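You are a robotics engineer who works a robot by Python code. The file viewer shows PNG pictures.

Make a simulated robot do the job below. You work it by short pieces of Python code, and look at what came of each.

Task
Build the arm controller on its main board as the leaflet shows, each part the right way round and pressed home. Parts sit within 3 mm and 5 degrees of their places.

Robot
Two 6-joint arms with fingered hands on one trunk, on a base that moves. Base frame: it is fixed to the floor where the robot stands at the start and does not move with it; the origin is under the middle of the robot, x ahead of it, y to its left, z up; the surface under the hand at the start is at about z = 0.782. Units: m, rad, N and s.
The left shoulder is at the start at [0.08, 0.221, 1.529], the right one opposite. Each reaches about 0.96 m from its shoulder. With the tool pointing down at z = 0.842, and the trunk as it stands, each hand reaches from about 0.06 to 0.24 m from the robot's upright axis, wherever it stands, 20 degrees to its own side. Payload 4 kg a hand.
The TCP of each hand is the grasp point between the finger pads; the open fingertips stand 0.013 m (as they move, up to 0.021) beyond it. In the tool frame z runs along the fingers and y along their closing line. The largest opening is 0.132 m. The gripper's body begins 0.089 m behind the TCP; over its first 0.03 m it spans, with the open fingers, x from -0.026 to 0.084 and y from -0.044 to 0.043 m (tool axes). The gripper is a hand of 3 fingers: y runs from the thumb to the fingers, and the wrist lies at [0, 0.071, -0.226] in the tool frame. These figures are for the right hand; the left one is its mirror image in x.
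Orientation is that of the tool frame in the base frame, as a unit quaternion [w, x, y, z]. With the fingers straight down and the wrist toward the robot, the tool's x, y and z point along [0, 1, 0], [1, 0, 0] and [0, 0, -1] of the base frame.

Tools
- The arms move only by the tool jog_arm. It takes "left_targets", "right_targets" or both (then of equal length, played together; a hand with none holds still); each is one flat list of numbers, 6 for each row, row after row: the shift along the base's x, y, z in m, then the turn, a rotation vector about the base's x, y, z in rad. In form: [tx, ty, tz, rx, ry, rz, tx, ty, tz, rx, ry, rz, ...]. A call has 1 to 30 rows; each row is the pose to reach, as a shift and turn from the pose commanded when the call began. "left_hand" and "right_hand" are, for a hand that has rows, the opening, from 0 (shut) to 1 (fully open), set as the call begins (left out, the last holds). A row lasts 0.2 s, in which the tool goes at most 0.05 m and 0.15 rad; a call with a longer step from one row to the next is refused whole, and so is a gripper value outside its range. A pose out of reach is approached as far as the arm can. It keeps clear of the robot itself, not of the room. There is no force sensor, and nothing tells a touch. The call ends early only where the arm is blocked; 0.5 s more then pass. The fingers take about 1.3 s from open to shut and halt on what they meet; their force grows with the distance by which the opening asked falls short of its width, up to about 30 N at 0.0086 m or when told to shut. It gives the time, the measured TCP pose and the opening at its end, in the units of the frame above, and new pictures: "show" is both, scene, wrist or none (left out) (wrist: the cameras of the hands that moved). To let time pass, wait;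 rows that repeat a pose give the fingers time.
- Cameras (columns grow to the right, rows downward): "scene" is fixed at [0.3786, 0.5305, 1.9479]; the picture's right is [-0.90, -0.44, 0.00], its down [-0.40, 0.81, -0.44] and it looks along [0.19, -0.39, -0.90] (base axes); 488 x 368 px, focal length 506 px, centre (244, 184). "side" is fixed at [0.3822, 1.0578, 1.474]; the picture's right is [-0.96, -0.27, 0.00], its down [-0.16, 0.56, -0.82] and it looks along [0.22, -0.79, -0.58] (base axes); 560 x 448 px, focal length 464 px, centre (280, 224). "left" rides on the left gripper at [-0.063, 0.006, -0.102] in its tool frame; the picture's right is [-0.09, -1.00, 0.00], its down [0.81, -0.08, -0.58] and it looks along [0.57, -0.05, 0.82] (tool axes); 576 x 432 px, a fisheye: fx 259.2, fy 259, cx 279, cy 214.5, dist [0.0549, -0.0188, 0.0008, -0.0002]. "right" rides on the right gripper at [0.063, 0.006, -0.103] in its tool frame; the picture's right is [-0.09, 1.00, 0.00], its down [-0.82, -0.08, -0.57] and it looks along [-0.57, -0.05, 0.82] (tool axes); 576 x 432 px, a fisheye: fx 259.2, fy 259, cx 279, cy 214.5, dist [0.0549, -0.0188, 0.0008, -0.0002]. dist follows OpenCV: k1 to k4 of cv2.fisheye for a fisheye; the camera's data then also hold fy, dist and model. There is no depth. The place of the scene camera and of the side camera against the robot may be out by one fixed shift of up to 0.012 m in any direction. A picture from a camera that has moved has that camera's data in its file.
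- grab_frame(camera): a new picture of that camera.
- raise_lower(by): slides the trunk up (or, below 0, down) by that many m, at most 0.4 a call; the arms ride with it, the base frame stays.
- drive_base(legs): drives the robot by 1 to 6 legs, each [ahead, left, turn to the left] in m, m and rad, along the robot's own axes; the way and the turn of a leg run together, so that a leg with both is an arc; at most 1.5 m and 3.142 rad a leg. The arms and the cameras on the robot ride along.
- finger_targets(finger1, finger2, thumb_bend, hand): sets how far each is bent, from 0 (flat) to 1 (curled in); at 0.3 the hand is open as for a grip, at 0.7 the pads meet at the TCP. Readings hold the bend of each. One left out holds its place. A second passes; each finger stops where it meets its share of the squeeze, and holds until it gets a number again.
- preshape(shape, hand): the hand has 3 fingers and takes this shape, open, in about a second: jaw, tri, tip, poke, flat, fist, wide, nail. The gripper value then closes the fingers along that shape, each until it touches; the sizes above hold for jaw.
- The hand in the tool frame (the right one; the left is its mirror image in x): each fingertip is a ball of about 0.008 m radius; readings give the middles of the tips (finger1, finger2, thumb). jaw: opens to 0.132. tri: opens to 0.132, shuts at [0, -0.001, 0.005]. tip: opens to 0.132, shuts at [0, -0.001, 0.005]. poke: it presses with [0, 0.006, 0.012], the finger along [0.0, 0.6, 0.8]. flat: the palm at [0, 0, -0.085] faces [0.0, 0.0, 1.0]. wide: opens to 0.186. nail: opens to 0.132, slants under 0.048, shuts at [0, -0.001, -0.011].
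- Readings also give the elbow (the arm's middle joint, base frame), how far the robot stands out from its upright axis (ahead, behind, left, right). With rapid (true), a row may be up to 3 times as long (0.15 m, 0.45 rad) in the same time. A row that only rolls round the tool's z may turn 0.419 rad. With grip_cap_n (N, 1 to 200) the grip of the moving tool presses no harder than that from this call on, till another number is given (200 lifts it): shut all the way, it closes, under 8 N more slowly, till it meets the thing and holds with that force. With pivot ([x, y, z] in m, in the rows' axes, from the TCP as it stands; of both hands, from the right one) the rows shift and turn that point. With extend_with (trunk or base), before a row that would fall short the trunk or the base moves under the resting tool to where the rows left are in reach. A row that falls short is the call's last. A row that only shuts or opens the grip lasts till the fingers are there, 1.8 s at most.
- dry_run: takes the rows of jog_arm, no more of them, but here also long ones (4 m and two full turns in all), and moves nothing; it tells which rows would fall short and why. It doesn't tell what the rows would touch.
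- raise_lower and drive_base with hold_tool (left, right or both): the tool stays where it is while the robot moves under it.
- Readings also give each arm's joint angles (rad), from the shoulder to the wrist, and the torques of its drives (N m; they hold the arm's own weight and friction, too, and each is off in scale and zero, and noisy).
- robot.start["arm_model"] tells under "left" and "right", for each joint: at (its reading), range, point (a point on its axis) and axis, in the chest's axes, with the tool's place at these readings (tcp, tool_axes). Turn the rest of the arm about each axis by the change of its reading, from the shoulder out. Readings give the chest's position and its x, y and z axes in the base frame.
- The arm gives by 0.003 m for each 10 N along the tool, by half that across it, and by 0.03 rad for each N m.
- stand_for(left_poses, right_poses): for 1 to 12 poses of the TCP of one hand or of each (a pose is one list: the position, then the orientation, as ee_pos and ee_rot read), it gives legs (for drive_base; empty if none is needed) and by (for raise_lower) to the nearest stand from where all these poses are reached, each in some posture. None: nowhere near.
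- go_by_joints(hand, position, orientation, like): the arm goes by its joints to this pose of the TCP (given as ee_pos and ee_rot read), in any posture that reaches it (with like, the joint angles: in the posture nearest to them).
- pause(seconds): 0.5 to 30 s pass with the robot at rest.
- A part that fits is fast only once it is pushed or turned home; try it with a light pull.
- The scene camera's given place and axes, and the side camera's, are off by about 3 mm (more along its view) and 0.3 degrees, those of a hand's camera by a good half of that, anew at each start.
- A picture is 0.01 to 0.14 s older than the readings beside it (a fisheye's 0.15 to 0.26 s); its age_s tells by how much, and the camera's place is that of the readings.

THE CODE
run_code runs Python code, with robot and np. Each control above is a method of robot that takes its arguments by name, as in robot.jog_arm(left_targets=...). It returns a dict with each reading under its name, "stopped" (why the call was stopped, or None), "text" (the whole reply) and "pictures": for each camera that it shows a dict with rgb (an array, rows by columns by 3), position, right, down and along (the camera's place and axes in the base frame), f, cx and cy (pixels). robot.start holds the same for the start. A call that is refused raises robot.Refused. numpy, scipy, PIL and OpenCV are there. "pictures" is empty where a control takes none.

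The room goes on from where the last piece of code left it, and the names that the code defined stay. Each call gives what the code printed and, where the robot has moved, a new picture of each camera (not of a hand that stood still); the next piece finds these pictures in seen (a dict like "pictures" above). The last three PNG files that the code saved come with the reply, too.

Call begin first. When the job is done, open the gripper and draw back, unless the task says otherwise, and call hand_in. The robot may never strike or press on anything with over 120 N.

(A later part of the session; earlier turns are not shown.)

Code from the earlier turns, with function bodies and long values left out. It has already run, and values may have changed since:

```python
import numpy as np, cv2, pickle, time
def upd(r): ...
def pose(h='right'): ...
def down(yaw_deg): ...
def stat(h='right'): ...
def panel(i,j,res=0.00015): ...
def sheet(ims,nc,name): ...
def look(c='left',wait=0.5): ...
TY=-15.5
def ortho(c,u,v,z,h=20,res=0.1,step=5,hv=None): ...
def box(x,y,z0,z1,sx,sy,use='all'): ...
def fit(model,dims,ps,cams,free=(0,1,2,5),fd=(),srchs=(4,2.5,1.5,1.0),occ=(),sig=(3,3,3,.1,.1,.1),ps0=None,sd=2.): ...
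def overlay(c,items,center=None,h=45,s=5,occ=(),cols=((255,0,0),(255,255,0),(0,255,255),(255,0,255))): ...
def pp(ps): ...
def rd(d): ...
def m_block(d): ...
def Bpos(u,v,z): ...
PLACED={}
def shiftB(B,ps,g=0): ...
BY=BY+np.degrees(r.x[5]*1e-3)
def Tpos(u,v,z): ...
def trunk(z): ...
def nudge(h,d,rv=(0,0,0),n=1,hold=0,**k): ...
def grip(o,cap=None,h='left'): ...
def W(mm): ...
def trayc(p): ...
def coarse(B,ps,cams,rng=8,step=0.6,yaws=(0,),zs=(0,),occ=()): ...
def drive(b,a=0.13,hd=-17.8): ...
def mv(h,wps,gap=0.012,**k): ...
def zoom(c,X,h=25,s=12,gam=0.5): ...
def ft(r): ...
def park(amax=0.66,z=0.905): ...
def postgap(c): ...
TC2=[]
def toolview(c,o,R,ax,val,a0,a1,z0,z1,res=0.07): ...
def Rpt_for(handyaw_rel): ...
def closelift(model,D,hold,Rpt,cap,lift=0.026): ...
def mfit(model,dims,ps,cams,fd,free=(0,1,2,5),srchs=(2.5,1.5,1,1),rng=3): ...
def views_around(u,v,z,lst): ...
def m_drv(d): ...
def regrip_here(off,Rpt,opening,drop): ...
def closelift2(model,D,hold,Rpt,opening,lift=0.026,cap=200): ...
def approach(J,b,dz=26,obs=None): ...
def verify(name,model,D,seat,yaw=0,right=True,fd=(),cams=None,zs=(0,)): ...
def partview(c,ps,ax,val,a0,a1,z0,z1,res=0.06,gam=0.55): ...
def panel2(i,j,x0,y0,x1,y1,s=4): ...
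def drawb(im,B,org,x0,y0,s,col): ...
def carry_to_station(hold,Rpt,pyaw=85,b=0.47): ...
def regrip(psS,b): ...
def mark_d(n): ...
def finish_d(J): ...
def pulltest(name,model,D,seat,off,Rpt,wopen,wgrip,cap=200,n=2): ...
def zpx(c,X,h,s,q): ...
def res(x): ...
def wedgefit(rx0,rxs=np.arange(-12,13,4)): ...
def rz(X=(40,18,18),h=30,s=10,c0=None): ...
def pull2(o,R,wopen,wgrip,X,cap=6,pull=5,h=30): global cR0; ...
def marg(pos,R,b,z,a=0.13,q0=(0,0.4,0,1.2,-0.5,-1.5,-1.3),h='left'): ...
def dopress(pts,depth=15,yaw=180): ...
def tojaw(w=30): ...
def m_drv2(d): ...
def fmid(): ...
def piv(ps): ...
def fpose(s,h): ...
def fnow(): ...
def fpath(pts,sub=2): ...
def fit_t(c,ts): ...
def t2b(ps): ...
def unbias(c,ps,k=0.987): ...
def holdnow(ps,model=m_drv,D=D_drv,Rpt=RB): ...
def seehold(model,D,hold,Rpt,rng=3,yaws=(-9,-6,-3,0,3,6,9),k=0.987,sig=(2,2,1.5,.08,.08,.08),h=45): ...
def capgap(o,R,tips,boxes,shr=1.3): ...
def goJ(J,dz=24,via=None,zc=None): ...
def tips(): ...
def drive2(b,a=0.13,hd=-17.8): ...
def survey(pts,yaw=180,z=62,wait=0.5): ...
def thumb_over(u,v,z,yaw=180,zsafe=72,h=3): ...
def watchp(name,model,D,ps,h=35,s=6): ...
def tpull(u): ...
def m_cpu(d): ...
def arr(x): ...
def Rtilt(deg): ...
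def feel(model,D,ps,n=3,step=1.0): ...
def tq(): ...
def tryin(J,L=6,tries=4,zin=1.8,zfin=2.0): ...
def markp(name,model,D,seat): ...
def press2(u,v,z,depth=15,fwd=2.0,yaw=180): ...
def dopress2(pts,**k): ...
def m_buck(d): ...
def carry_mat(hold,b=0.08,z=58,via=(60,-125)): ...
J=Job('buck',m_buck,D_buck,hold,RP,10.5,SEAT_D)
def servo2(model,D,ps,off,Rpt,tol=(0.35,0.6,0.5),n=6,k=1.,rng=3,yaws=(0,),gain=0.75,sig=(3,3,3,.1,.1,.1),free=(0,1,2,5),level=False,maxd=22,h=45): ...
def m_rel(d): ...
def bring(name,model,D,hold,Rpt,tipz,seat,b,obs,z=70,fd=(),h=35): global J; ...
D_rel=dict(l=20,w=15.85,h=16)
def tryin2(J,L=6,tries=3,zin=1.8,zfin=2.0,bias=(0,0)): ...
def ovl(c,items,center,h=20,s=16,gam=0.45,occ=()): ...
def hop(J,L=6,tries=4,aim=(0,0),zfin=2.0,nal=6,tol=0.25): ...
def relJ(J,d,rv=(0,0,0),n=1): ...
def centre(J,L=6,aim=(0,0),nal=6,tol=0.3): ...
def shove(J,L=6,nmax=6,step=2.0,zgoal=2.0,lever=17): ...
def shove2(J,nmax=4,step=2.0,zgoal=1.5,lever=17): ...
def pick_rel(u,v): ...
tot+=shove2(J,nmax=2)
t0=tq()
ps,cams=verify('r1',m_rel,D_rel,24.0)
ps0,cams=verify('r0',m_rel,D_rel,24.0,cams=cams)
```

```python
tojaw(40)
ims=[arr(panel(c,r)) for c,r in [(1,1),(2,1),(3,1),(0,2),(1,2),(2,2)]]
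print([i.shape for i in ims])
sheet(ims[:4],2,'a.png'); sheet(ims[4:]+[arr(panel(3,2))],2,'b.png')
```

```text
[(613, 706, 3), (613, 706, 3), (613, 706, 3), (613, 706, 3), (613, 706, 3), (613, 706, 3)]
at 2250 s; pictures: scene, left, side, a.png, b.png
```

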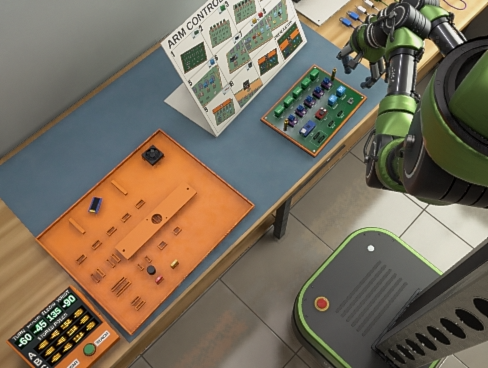

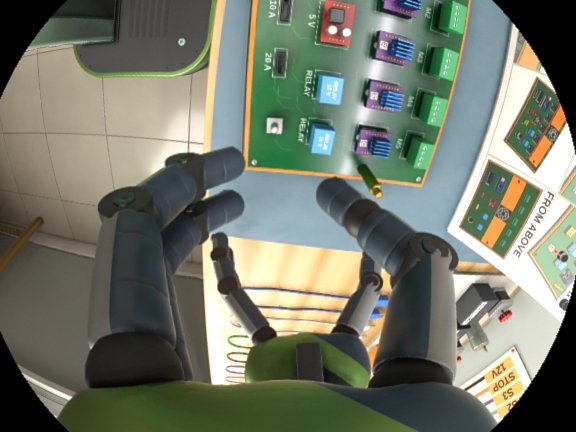

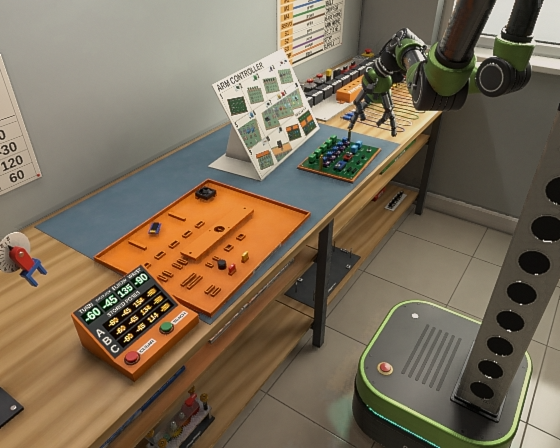

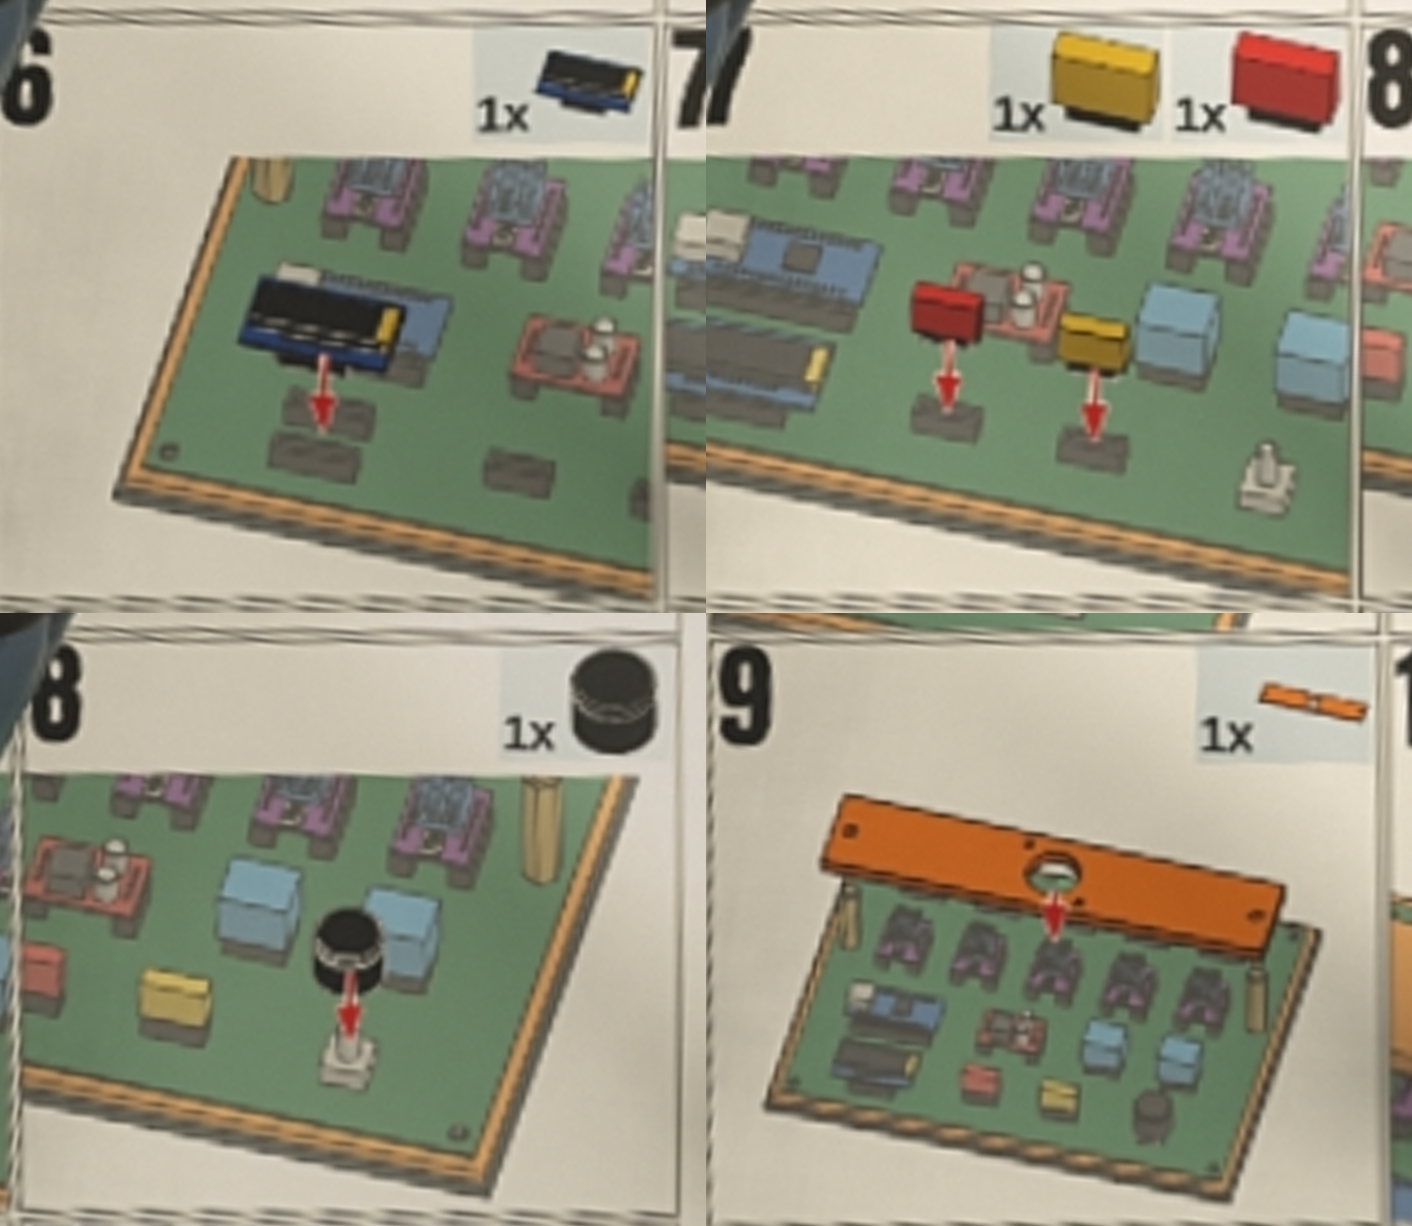

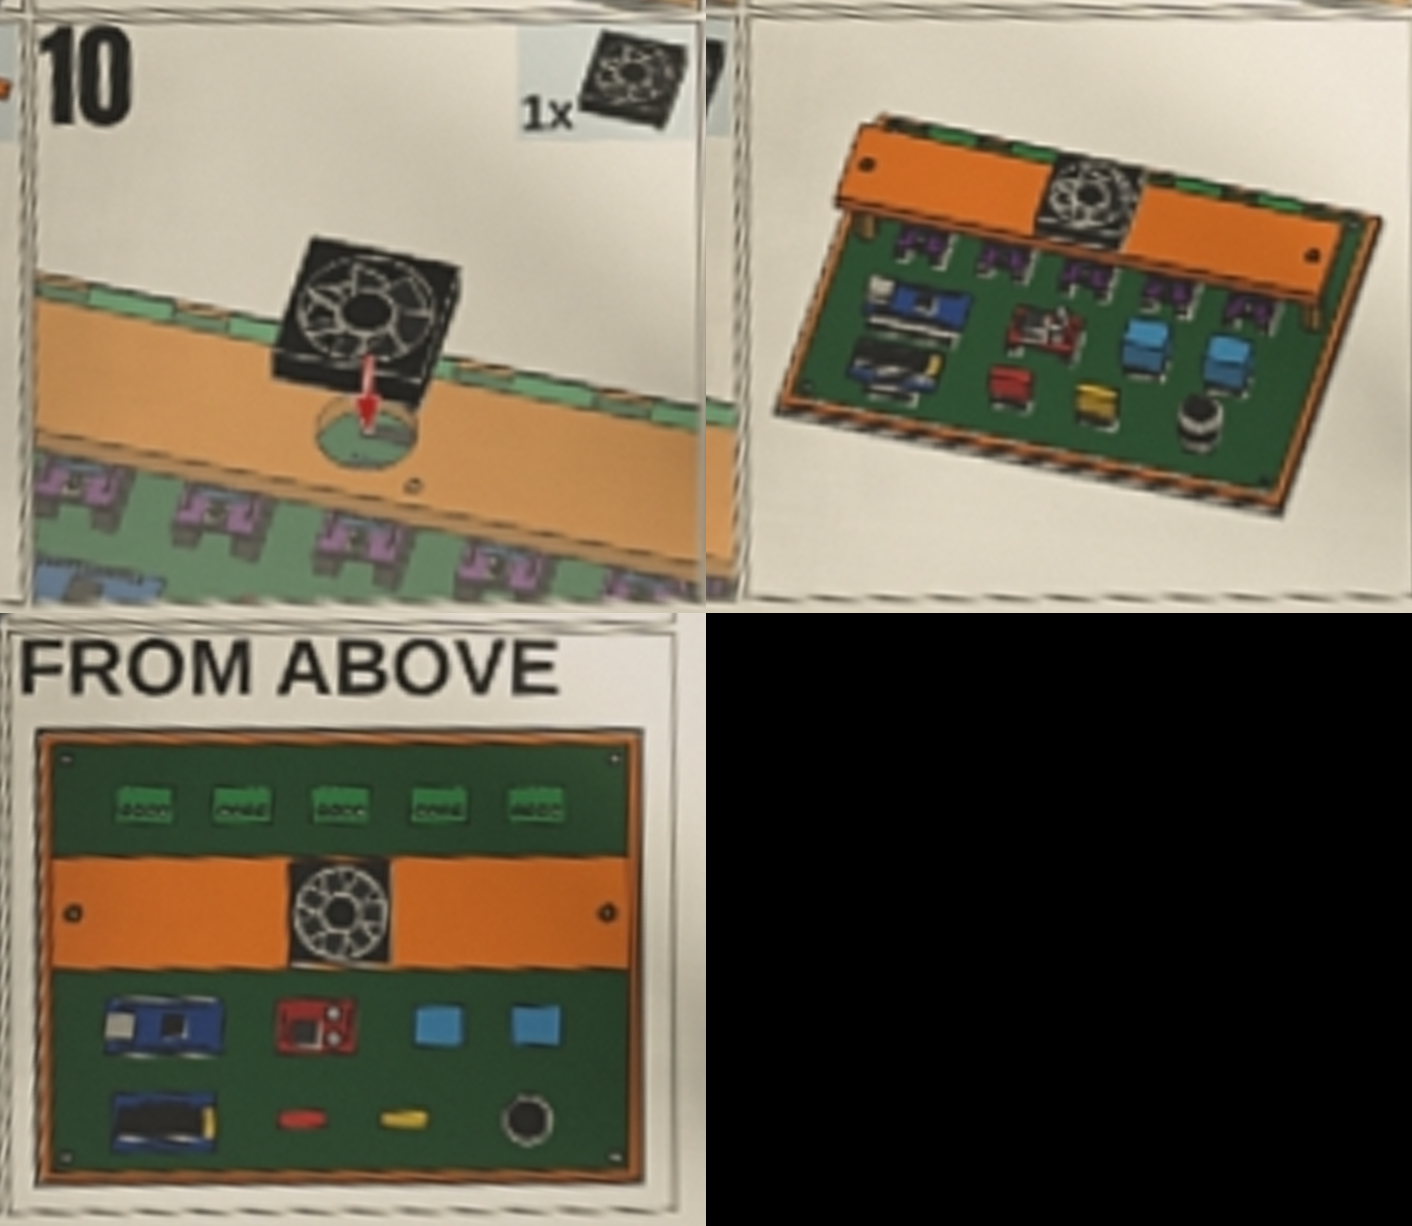

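```python
def yawscan(P,yaws,bs=np.arange(-0.1,0.81,0.1),zs=(1.42,1.50),As=(0.13,)):
    for y in yaws:
        best=[]
        for b in bs:
            for z in zs:
                for a in As:
                    m,q=marg(P,down(TY+y),b,z,a=a)
                    if m>0: best.append((m,round(b,2),z,a,q))
        best.sort(key=lambda x:-x[0]); print(y,[(x[0],float(x[1]),x[2]) for x in best[:4]],best[0][4] if best else '')
import time; t=time.time()
print('OLED'); yawscan(Tpos(-52,128,20),[-260,-242,-225,-200,-152,-120,-90,-62])
print('mat'); yawscan(Tpos(310,-80,20),[-260,-240,-225,-210,-90,-60,-45],bs=np.arange(-0.3,0.61,0.1))
print(time.time()-t, TY,BY)
print([ (j['range']) for j in robot.start['arm_model']['left']['joints']] if 'joints' in robot.start['arm_model']['left'] else robot.start['arm_model']['left'].keys())
sheet([ortho(c,-52,128,8,h=60,res=0.2,step=10) for c in TC2],3,'a.png')
```

```text
OLED
-260 [] 
-242 [] 
-225 [] 
-200 [] 
-152 [(0.75, 0.4, 1.42), (0.68, 0.3, 1.42), (0.47, 0.2, 1.42), (0.32, 0.5, 1.42)] [-0.27  0.59  0.    0.79 -0.6  -0.94 -2.1 ]
-120 [(0.67, 0.2, 1.42), (0.63, 0.3, 1.42), (0.53, 0.1, 1.42), (0.29, 0.4, 1.42)] [ 0.04  0.64  0.    0.71 -0.69 -1.06 -1.84]
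-90 [] 
-62 [] 
mat
-260 [] 
-240 [] 
-225 [(0.05, 0.4, 1.42)] [-0.88  0.58  0.    0.81 -0.12 -0.7  -2.95]
-210 [(0.48, 0.4, 1.42), (0.36, 0.3, 1.5), (0.24, 0.3, 1.42), (0.06, 0.2, 1.5)] [-0.91  0.6   0.    0.77 -0.38 -0.76 -2.53]
-90 [(0.8, -0.3, 1.5), (0.64, -0.2, 1.5), (0.6, -0.3, 1.42), (0.49, -0.1, 1.5)] [ 0.33  0.22  0.    1.12 -0.72 -1.21 -1.65]
-60 [(0.51, -0.3, 1.5), (0.36, -0.2, 1.5), (0.3, -0.3, 1.42), (0.24, -0.1, 1.5)] [ 0.33  0.35  0.    0.94 -0.68 -1.5  -1.22]
-45 [(0.4, -0.3, 1.5), (0.25, -0.2, 1.5), (0.16, -0.3, 1.42), (0.16, 0.1, 1.5)] [ 0.34  0.42  0.    0.83 -0.61 -1.61 -1.  ]
38.48863935470581 -15.5 -13.629529708059652
dict_keys(['at', 'range', 'point', 'axis', 'slides', 'tcp', 'tool_axes'])
at 2250 s; pictures: a.png
```

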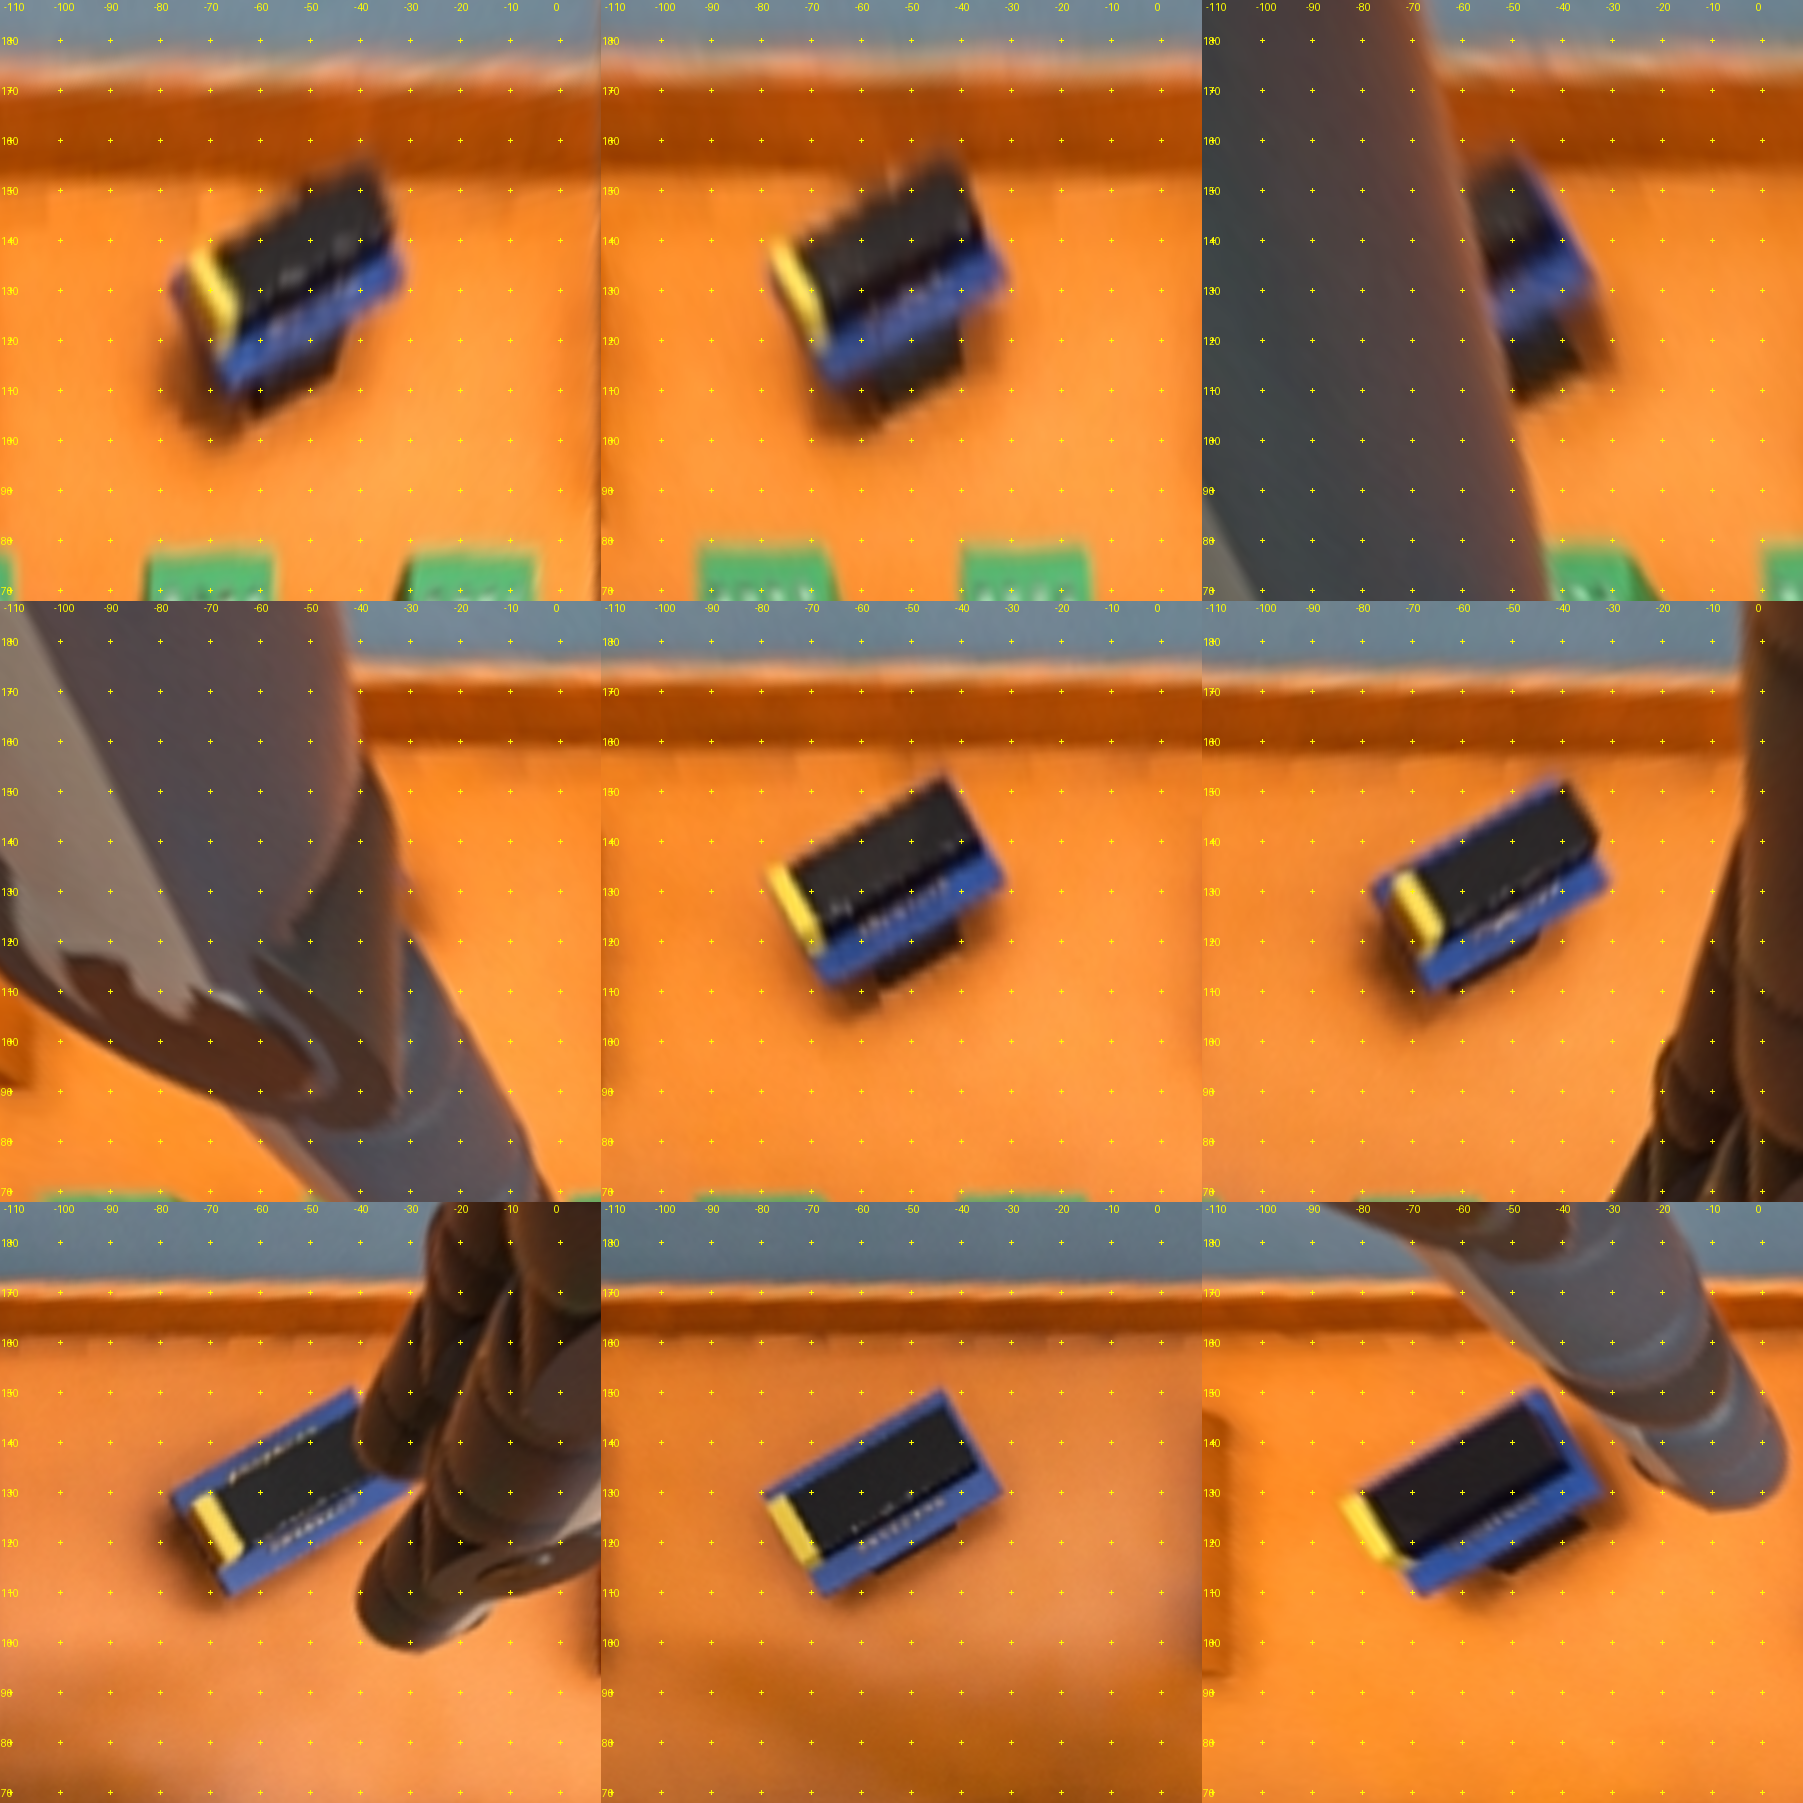

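```python
def m_oled(d):
    return [box(0,0,-1.6,0,d['l'],d['w']),box(d['gx'],0,0,d['gh'],d['gl'],d['gw'],'nobot'),box(0,-8,-10.5,-1.6,20.3,2.6,'notop'),box(0,8,-10.5,-1.6,20.3,2.6,'notop')]
D_oled=dict(l=42,w=24,gx=0,gh=3.5,gl=38,gw=14)
cams=[TC2[i] for i in (0,1,4,5,6,7,8)]
ps=np.array([-55,130.5,9.8,0,0,np.radians(209)])
ps=coarse(m_oled(D_oled),ps,cams[2:],4,0.7,yaws=(-3,0,3),zs=(-1,0,1)); print(pp(ps))
ps,d,inf=fit(m_oled,D_oled,ps,cams[2:],fd=('l','w','gx','gh','gl','gw')); print(pp(ps),rd(d),inf); psO=ps; dO=d
sheet([overlay(c,[(m_oled(d),ps)],h=35,s=8) for c in cams[1:]],3,'a.png')
yawscan(Tpos(320,-120,20),[-45,-30,-15,0],bs=np.arange(-0.4,0.11,0.1),zs=(1.42,1.46,1.5))
yawscan(Tpos(320,-120,20),[-225,-215,-205],bs=np.arange(0.2,0.51,0.1),zs=(1.42,1.46,1.5))
print(robot.start['arm_model']['left']['range'])
```

```text
[-54.10 129.30 9.80 | 0.0 0.0 209.0]
[-54.63 129.02 10.57 | 0.0 0.0 210.1] {'l': 39.83, 'w': 23.61, 'gx': -1.91, 'gh': 2.85, 'gl': 35.29, 'gw': 16.43} {'n': 1406, 'inl': 0.52, 'med': 0.38}
-45 [(0.51, -0.4, 1.5), (0.39, -0.4, 1.46), (0.34, -0.3, 1.5), (0.28, -0.4, 1.42)] [ 0.53  0.43  0.    0.82 -0.67 -1.5  -1.15]
-30 [(0.41, -0.4, 1.5), (0.27, -0.4, 1.46), (0.23, -0.3, 1.5), (0.16, -0.4, 1.42)] [ 0.55  0.5   0.    0.69 -0.59 -1.59 -0.93]
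-15 [(0.36, -0.4, 1.5), (0.18, -0.4, 1.46), (0.15, -0.3, 1.5), (0.06, 0.1, 1.5)] [ 0.57  0.59  0.    0.53 -0.48 -1.65 -0.71]
0 [(0.26, -0.4, 1.5), (0.12, -0.4, 1.46), (0.1, -0.3, 1.5), (0.09, 0.1, 1.5)] [ 0.6   0.72  0.    0.29 -0.35 -1.63 -0.47]
-225 [(0.19, 0.4, 1.46), (0.14, 0.4, 1.42)] [-0.95  0.58  0.    0.69 -0.22 -0.6  -2.81]
-215 [(0.51, 0.4, 1.46), (0.41, 0.4, 1.42), (0.3, 0.3, 1.5), (0.25, 0.3, 1.46)] [-0.97  0.6   0.    0.66 -0.42 -0.64 -2.49]
-205 [(0.66, 0.4, 1.42), (0.59, 0.3, 1.5), (0.57, 0.4, 1.46), (0.51, 0.3, 1.46)] [-0.99  0.56  0.    0.86 -0.48 -0.86 -2.34]
[[-1.8675, 1.8675], [-1.15192, 2.16421], [0.0, 0.0], [0.03491, 2.56563], [-2.86234, 2.86234], [-2.00713, 2.00713], [-3.00197, 3.00197]]
at 2250 s; pictures: a.png
```

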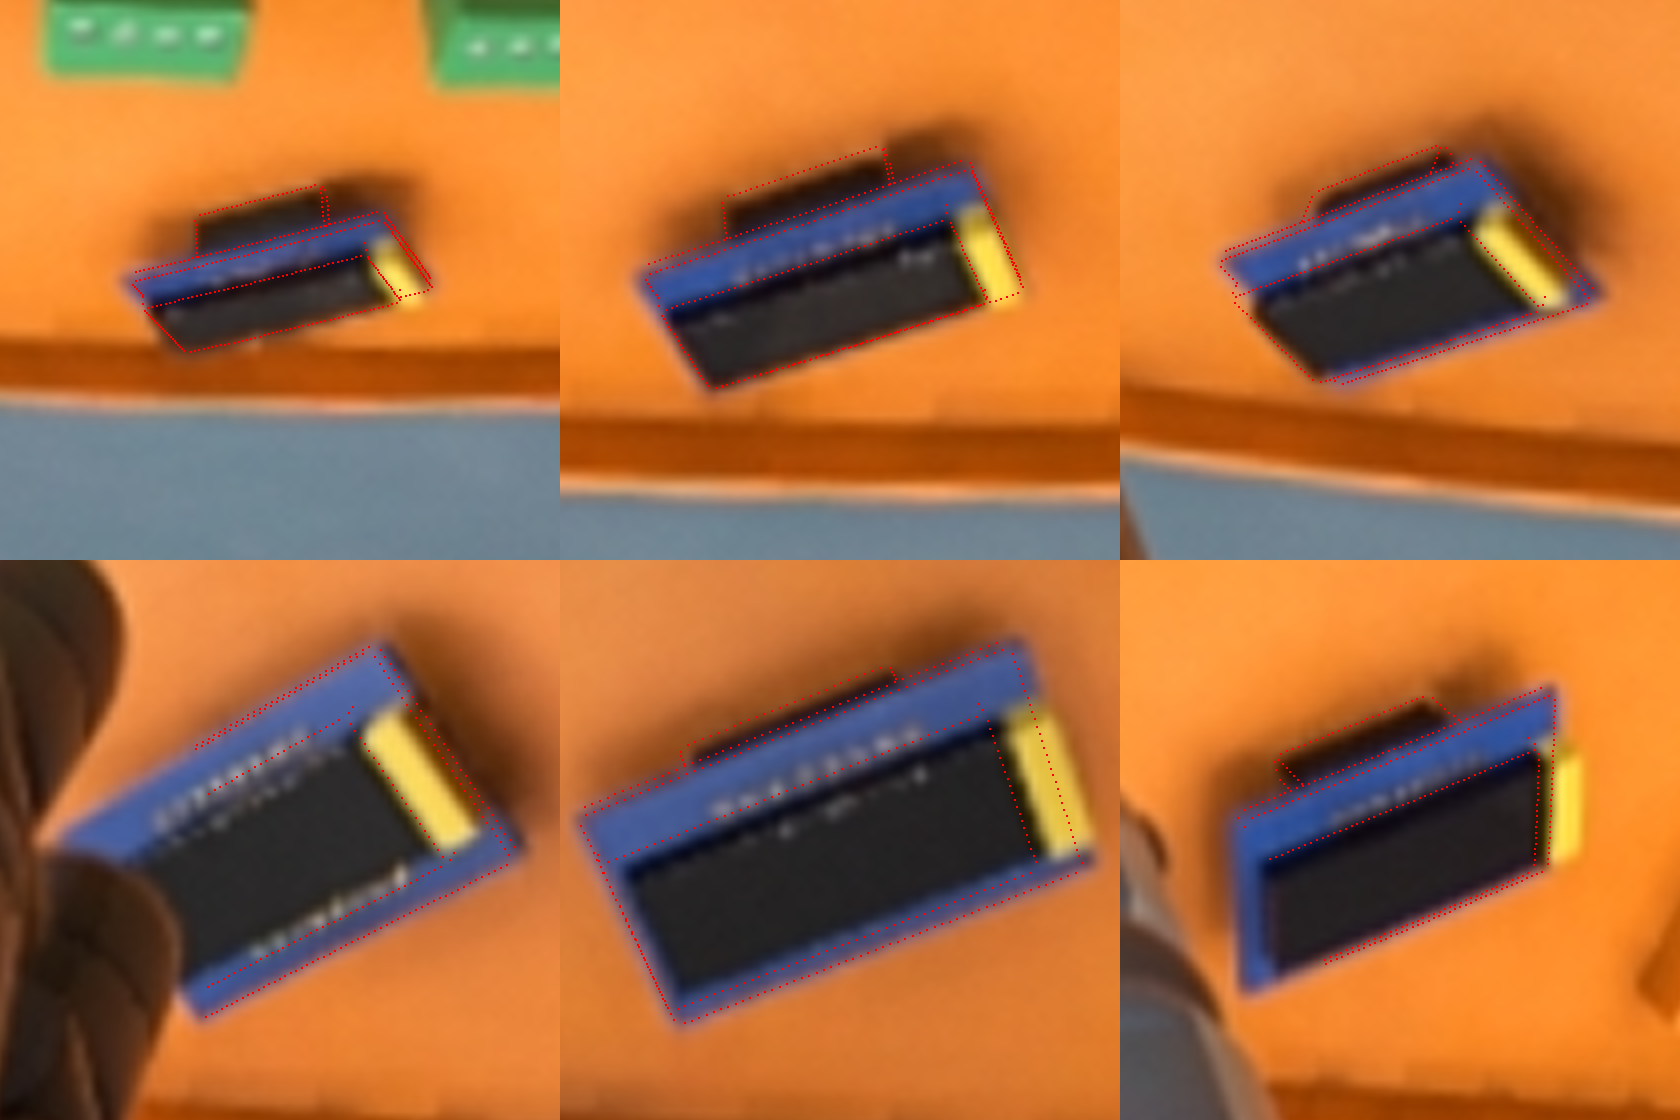

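```python
park()
p,R=pose('left'); mv('left',[(Bpos(-60,-60,125),R)],step=0.03)
drive(0.40); trunk(1.44)
OC=[]
for (du,dv,z,yaw) in [(0,0,75,-151),(25,10,50,-151),(0,0,45,-151),(10,-40,50,-151),(10,-45,50,-120),(20,25,55,-165)]:
    P=Tpos(-55+du,130+dv,z); m,q=marg(P,down(TY+yaw),0.40,1.44); print(m)
    if m<0.1: continue
    mv('left',[(P,down(TY+yaw))],hand=W(60),step=0.025); OC.append(trayc(look()))
sheet([zoom(c,psO[:3],h=50,s=6,gam=0.7) for c in OC],3,'a.png'); stat()
```

```text
base [  0.128   0.396 -17.819] None
0.83
0.64
0.77
0.87
0.64
0.66
right [ 0.5949 -0.0979  0.9053] yaw 175.6 z [ 0.0164  0.2076 -0.9781] w 0.1312 q [ 0.431 -0.052  0.     1.916  0.56  -1.396  2.585] chest [0.2501, 0.3362, 1.4396] t 2269.6
at 2270 s; pictures: scene, right, left, side, a.png
```

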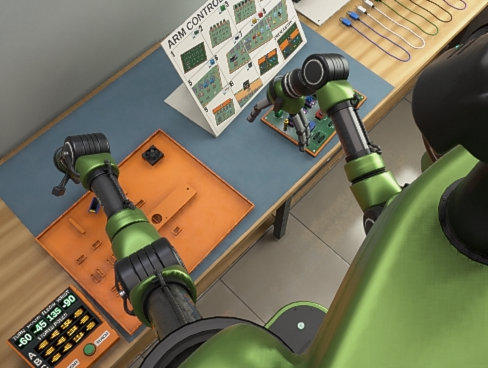

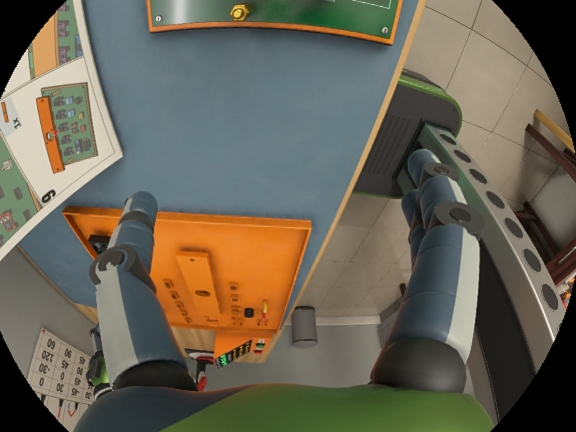

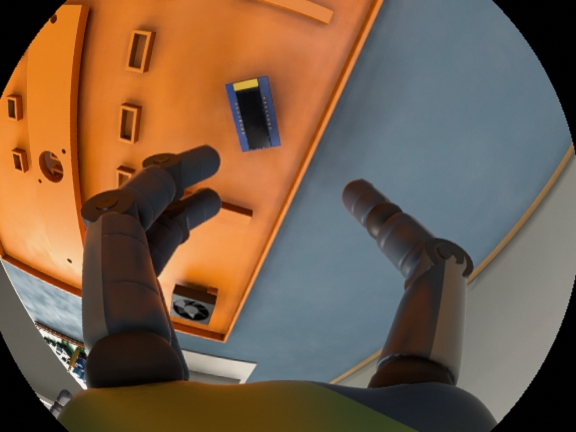

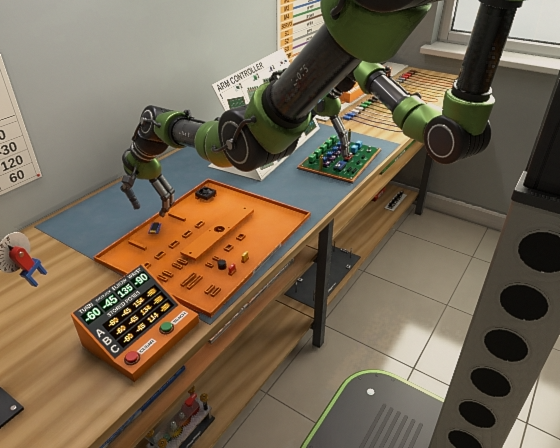

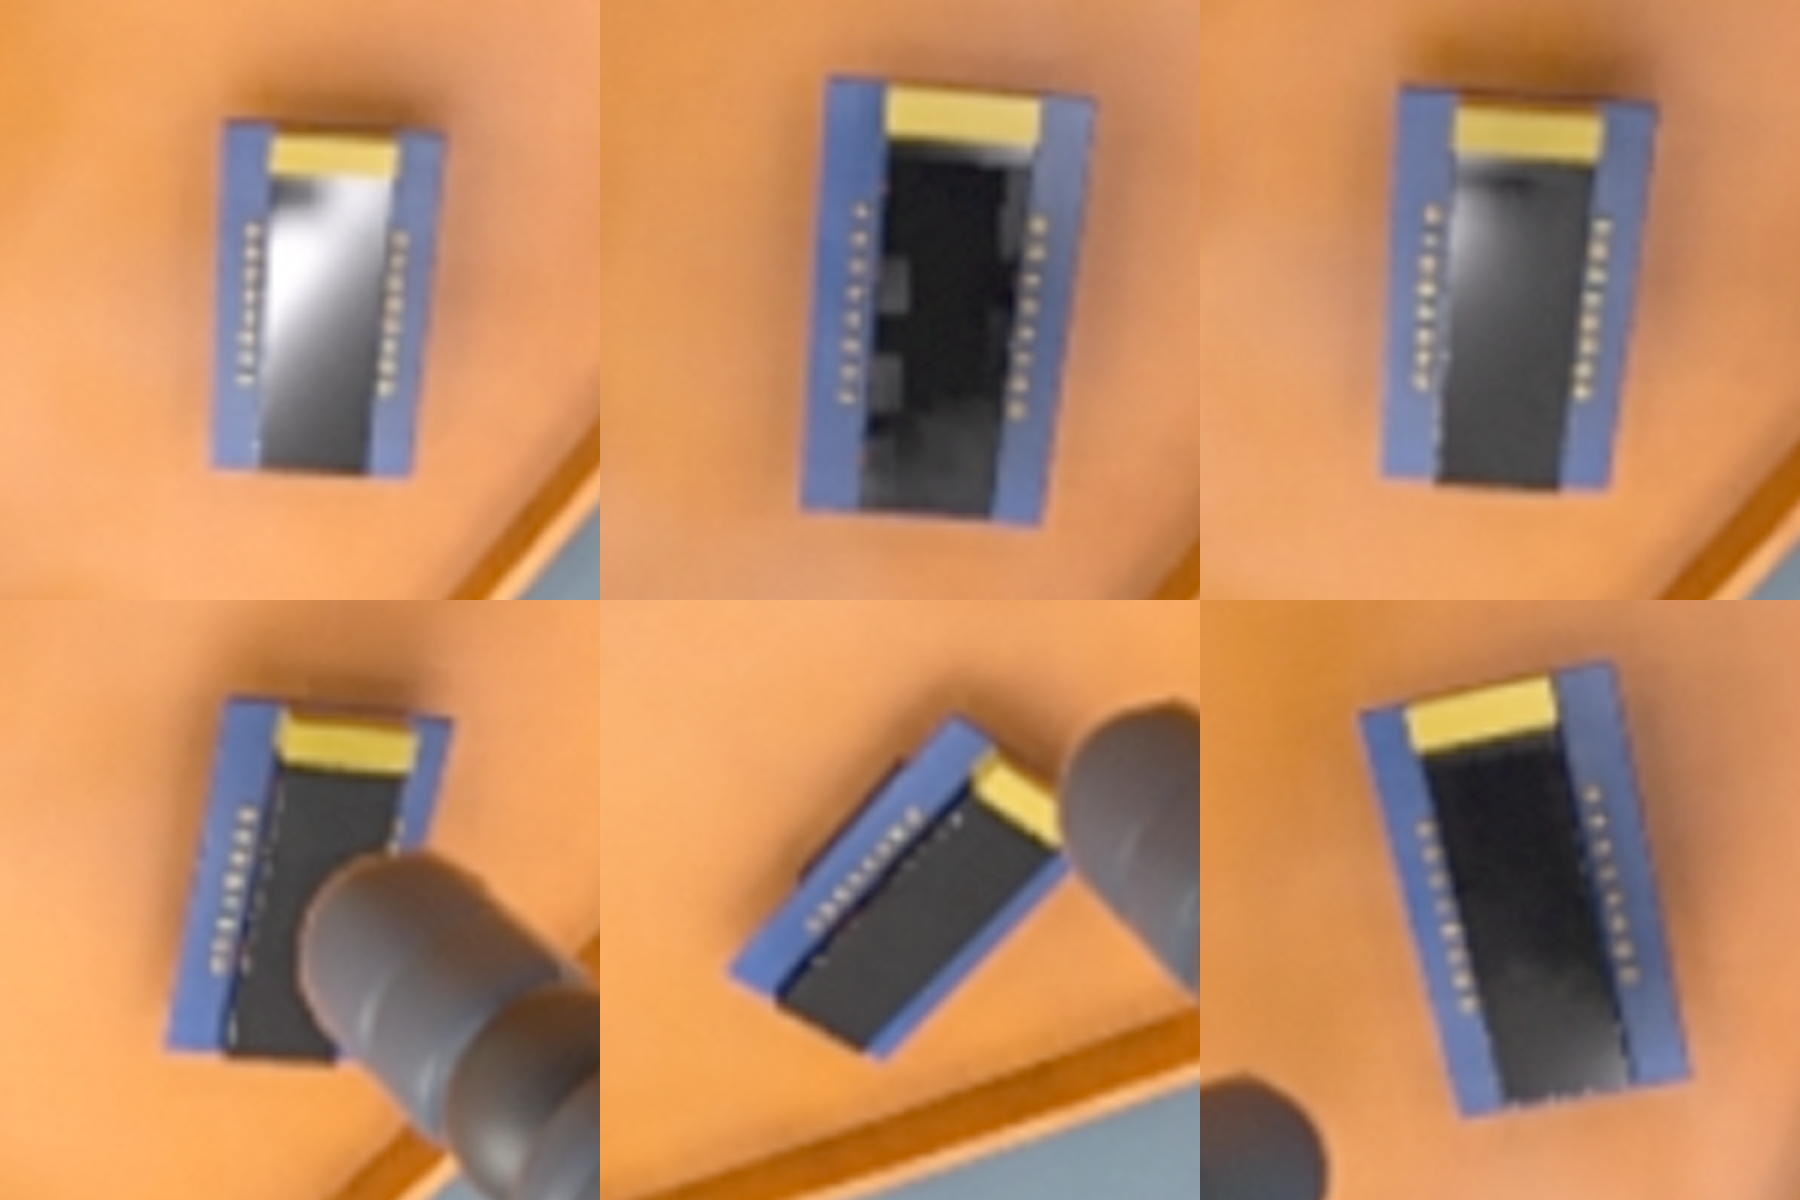

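```python
def m_oled(d):
    return [box(0,0,-1.6,0,d['l'],d['w']),box(d['gx'],0,0,d['gh'],d['gl'],d['gw'],'nobot'),box(d['yx'],0,0,d['yh'],d['yl'],d['gw'],'nobot'),box(0,-8,-10.5,-1.6,20.3,2.6,'notop'),box(0,8,-10.5,-1.6,20.3,2.6,'notop')]
D_oled=dict(l=42,w=24,gx=-2,gh=3,gl=36,gw=13,yx=18.5,yl=4.5,yh=3)
ps=np.array([-55,130.,9.8,0,0,np.radians(209)])
ps=coarse(m_oled(D_oled),ps,OC,3,0.6,yaws=(-2,0,2),zs=(-2,-1,0,1)); print(pp(ps))
ps,d,inf=fit(m_oled,D_oled,ps,OC,fd=('l','w','gx','gh','gl','gw','yx','yl','yh'),srchs=(2.5,1.5,1,1)); print(pp(ps),rd(d),inf); psO=ps; dO=d
sheet([overlay(c,[(m_oled(d),ps)],h=45,s=7) for c in OC],3,'a.png')
for c in OC:
    q,_,inf=fit(m_oled,d,ps,[c],srchs=(2,1.3,1)); print(pp(q),inf)
```

```text
[-54.40 131.80 7.80 | 0.0 0.0 211.0]
[-55.03 131.78 8.97 | 0.0 0.0 210.0] {'l': 41.35, 'w': 23.89, 'gx': -1.91, 'gh': 1.55, 'gl': 36.4, 'gw': 13.73, 'yx': 18.17, 'yl': 4.35, 'yh': 0.95} {'n': 1324, 'inl': 0.45, 'med': 0.31}
[-54.61 132.06 9.19 | 0.0 0.0 210.1] {'n': 276, 'inl': 0.69, 'med': 0.21}
[-54.47 131.34 8.49 | 0.0 0.0 210.5] {'n': 172, 'inl': 0.37, 'med': 0.23}
[-54.68 131.94 8.83 | 0.0 0.0 208.0] {'n': 148, 'inl': 0.28, 'med': 0.26}
[-54.90 133.14 6.74 | 0.0 0.0 210.2] {'n': 126, 'inl': 0.37, 'med': 0.21}
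[-55.52 132.14 8.02 | 0.0 0.0 210.0] {'n': 280, 'inl': 0.6, 'med': 0.28}
[-55.07 131.68 8.59 | 0.0 0.0 210.1] {'n': 362, 'inl': 0.8, 'med': 0.17}
at 2270 s; pictures: a.png
```

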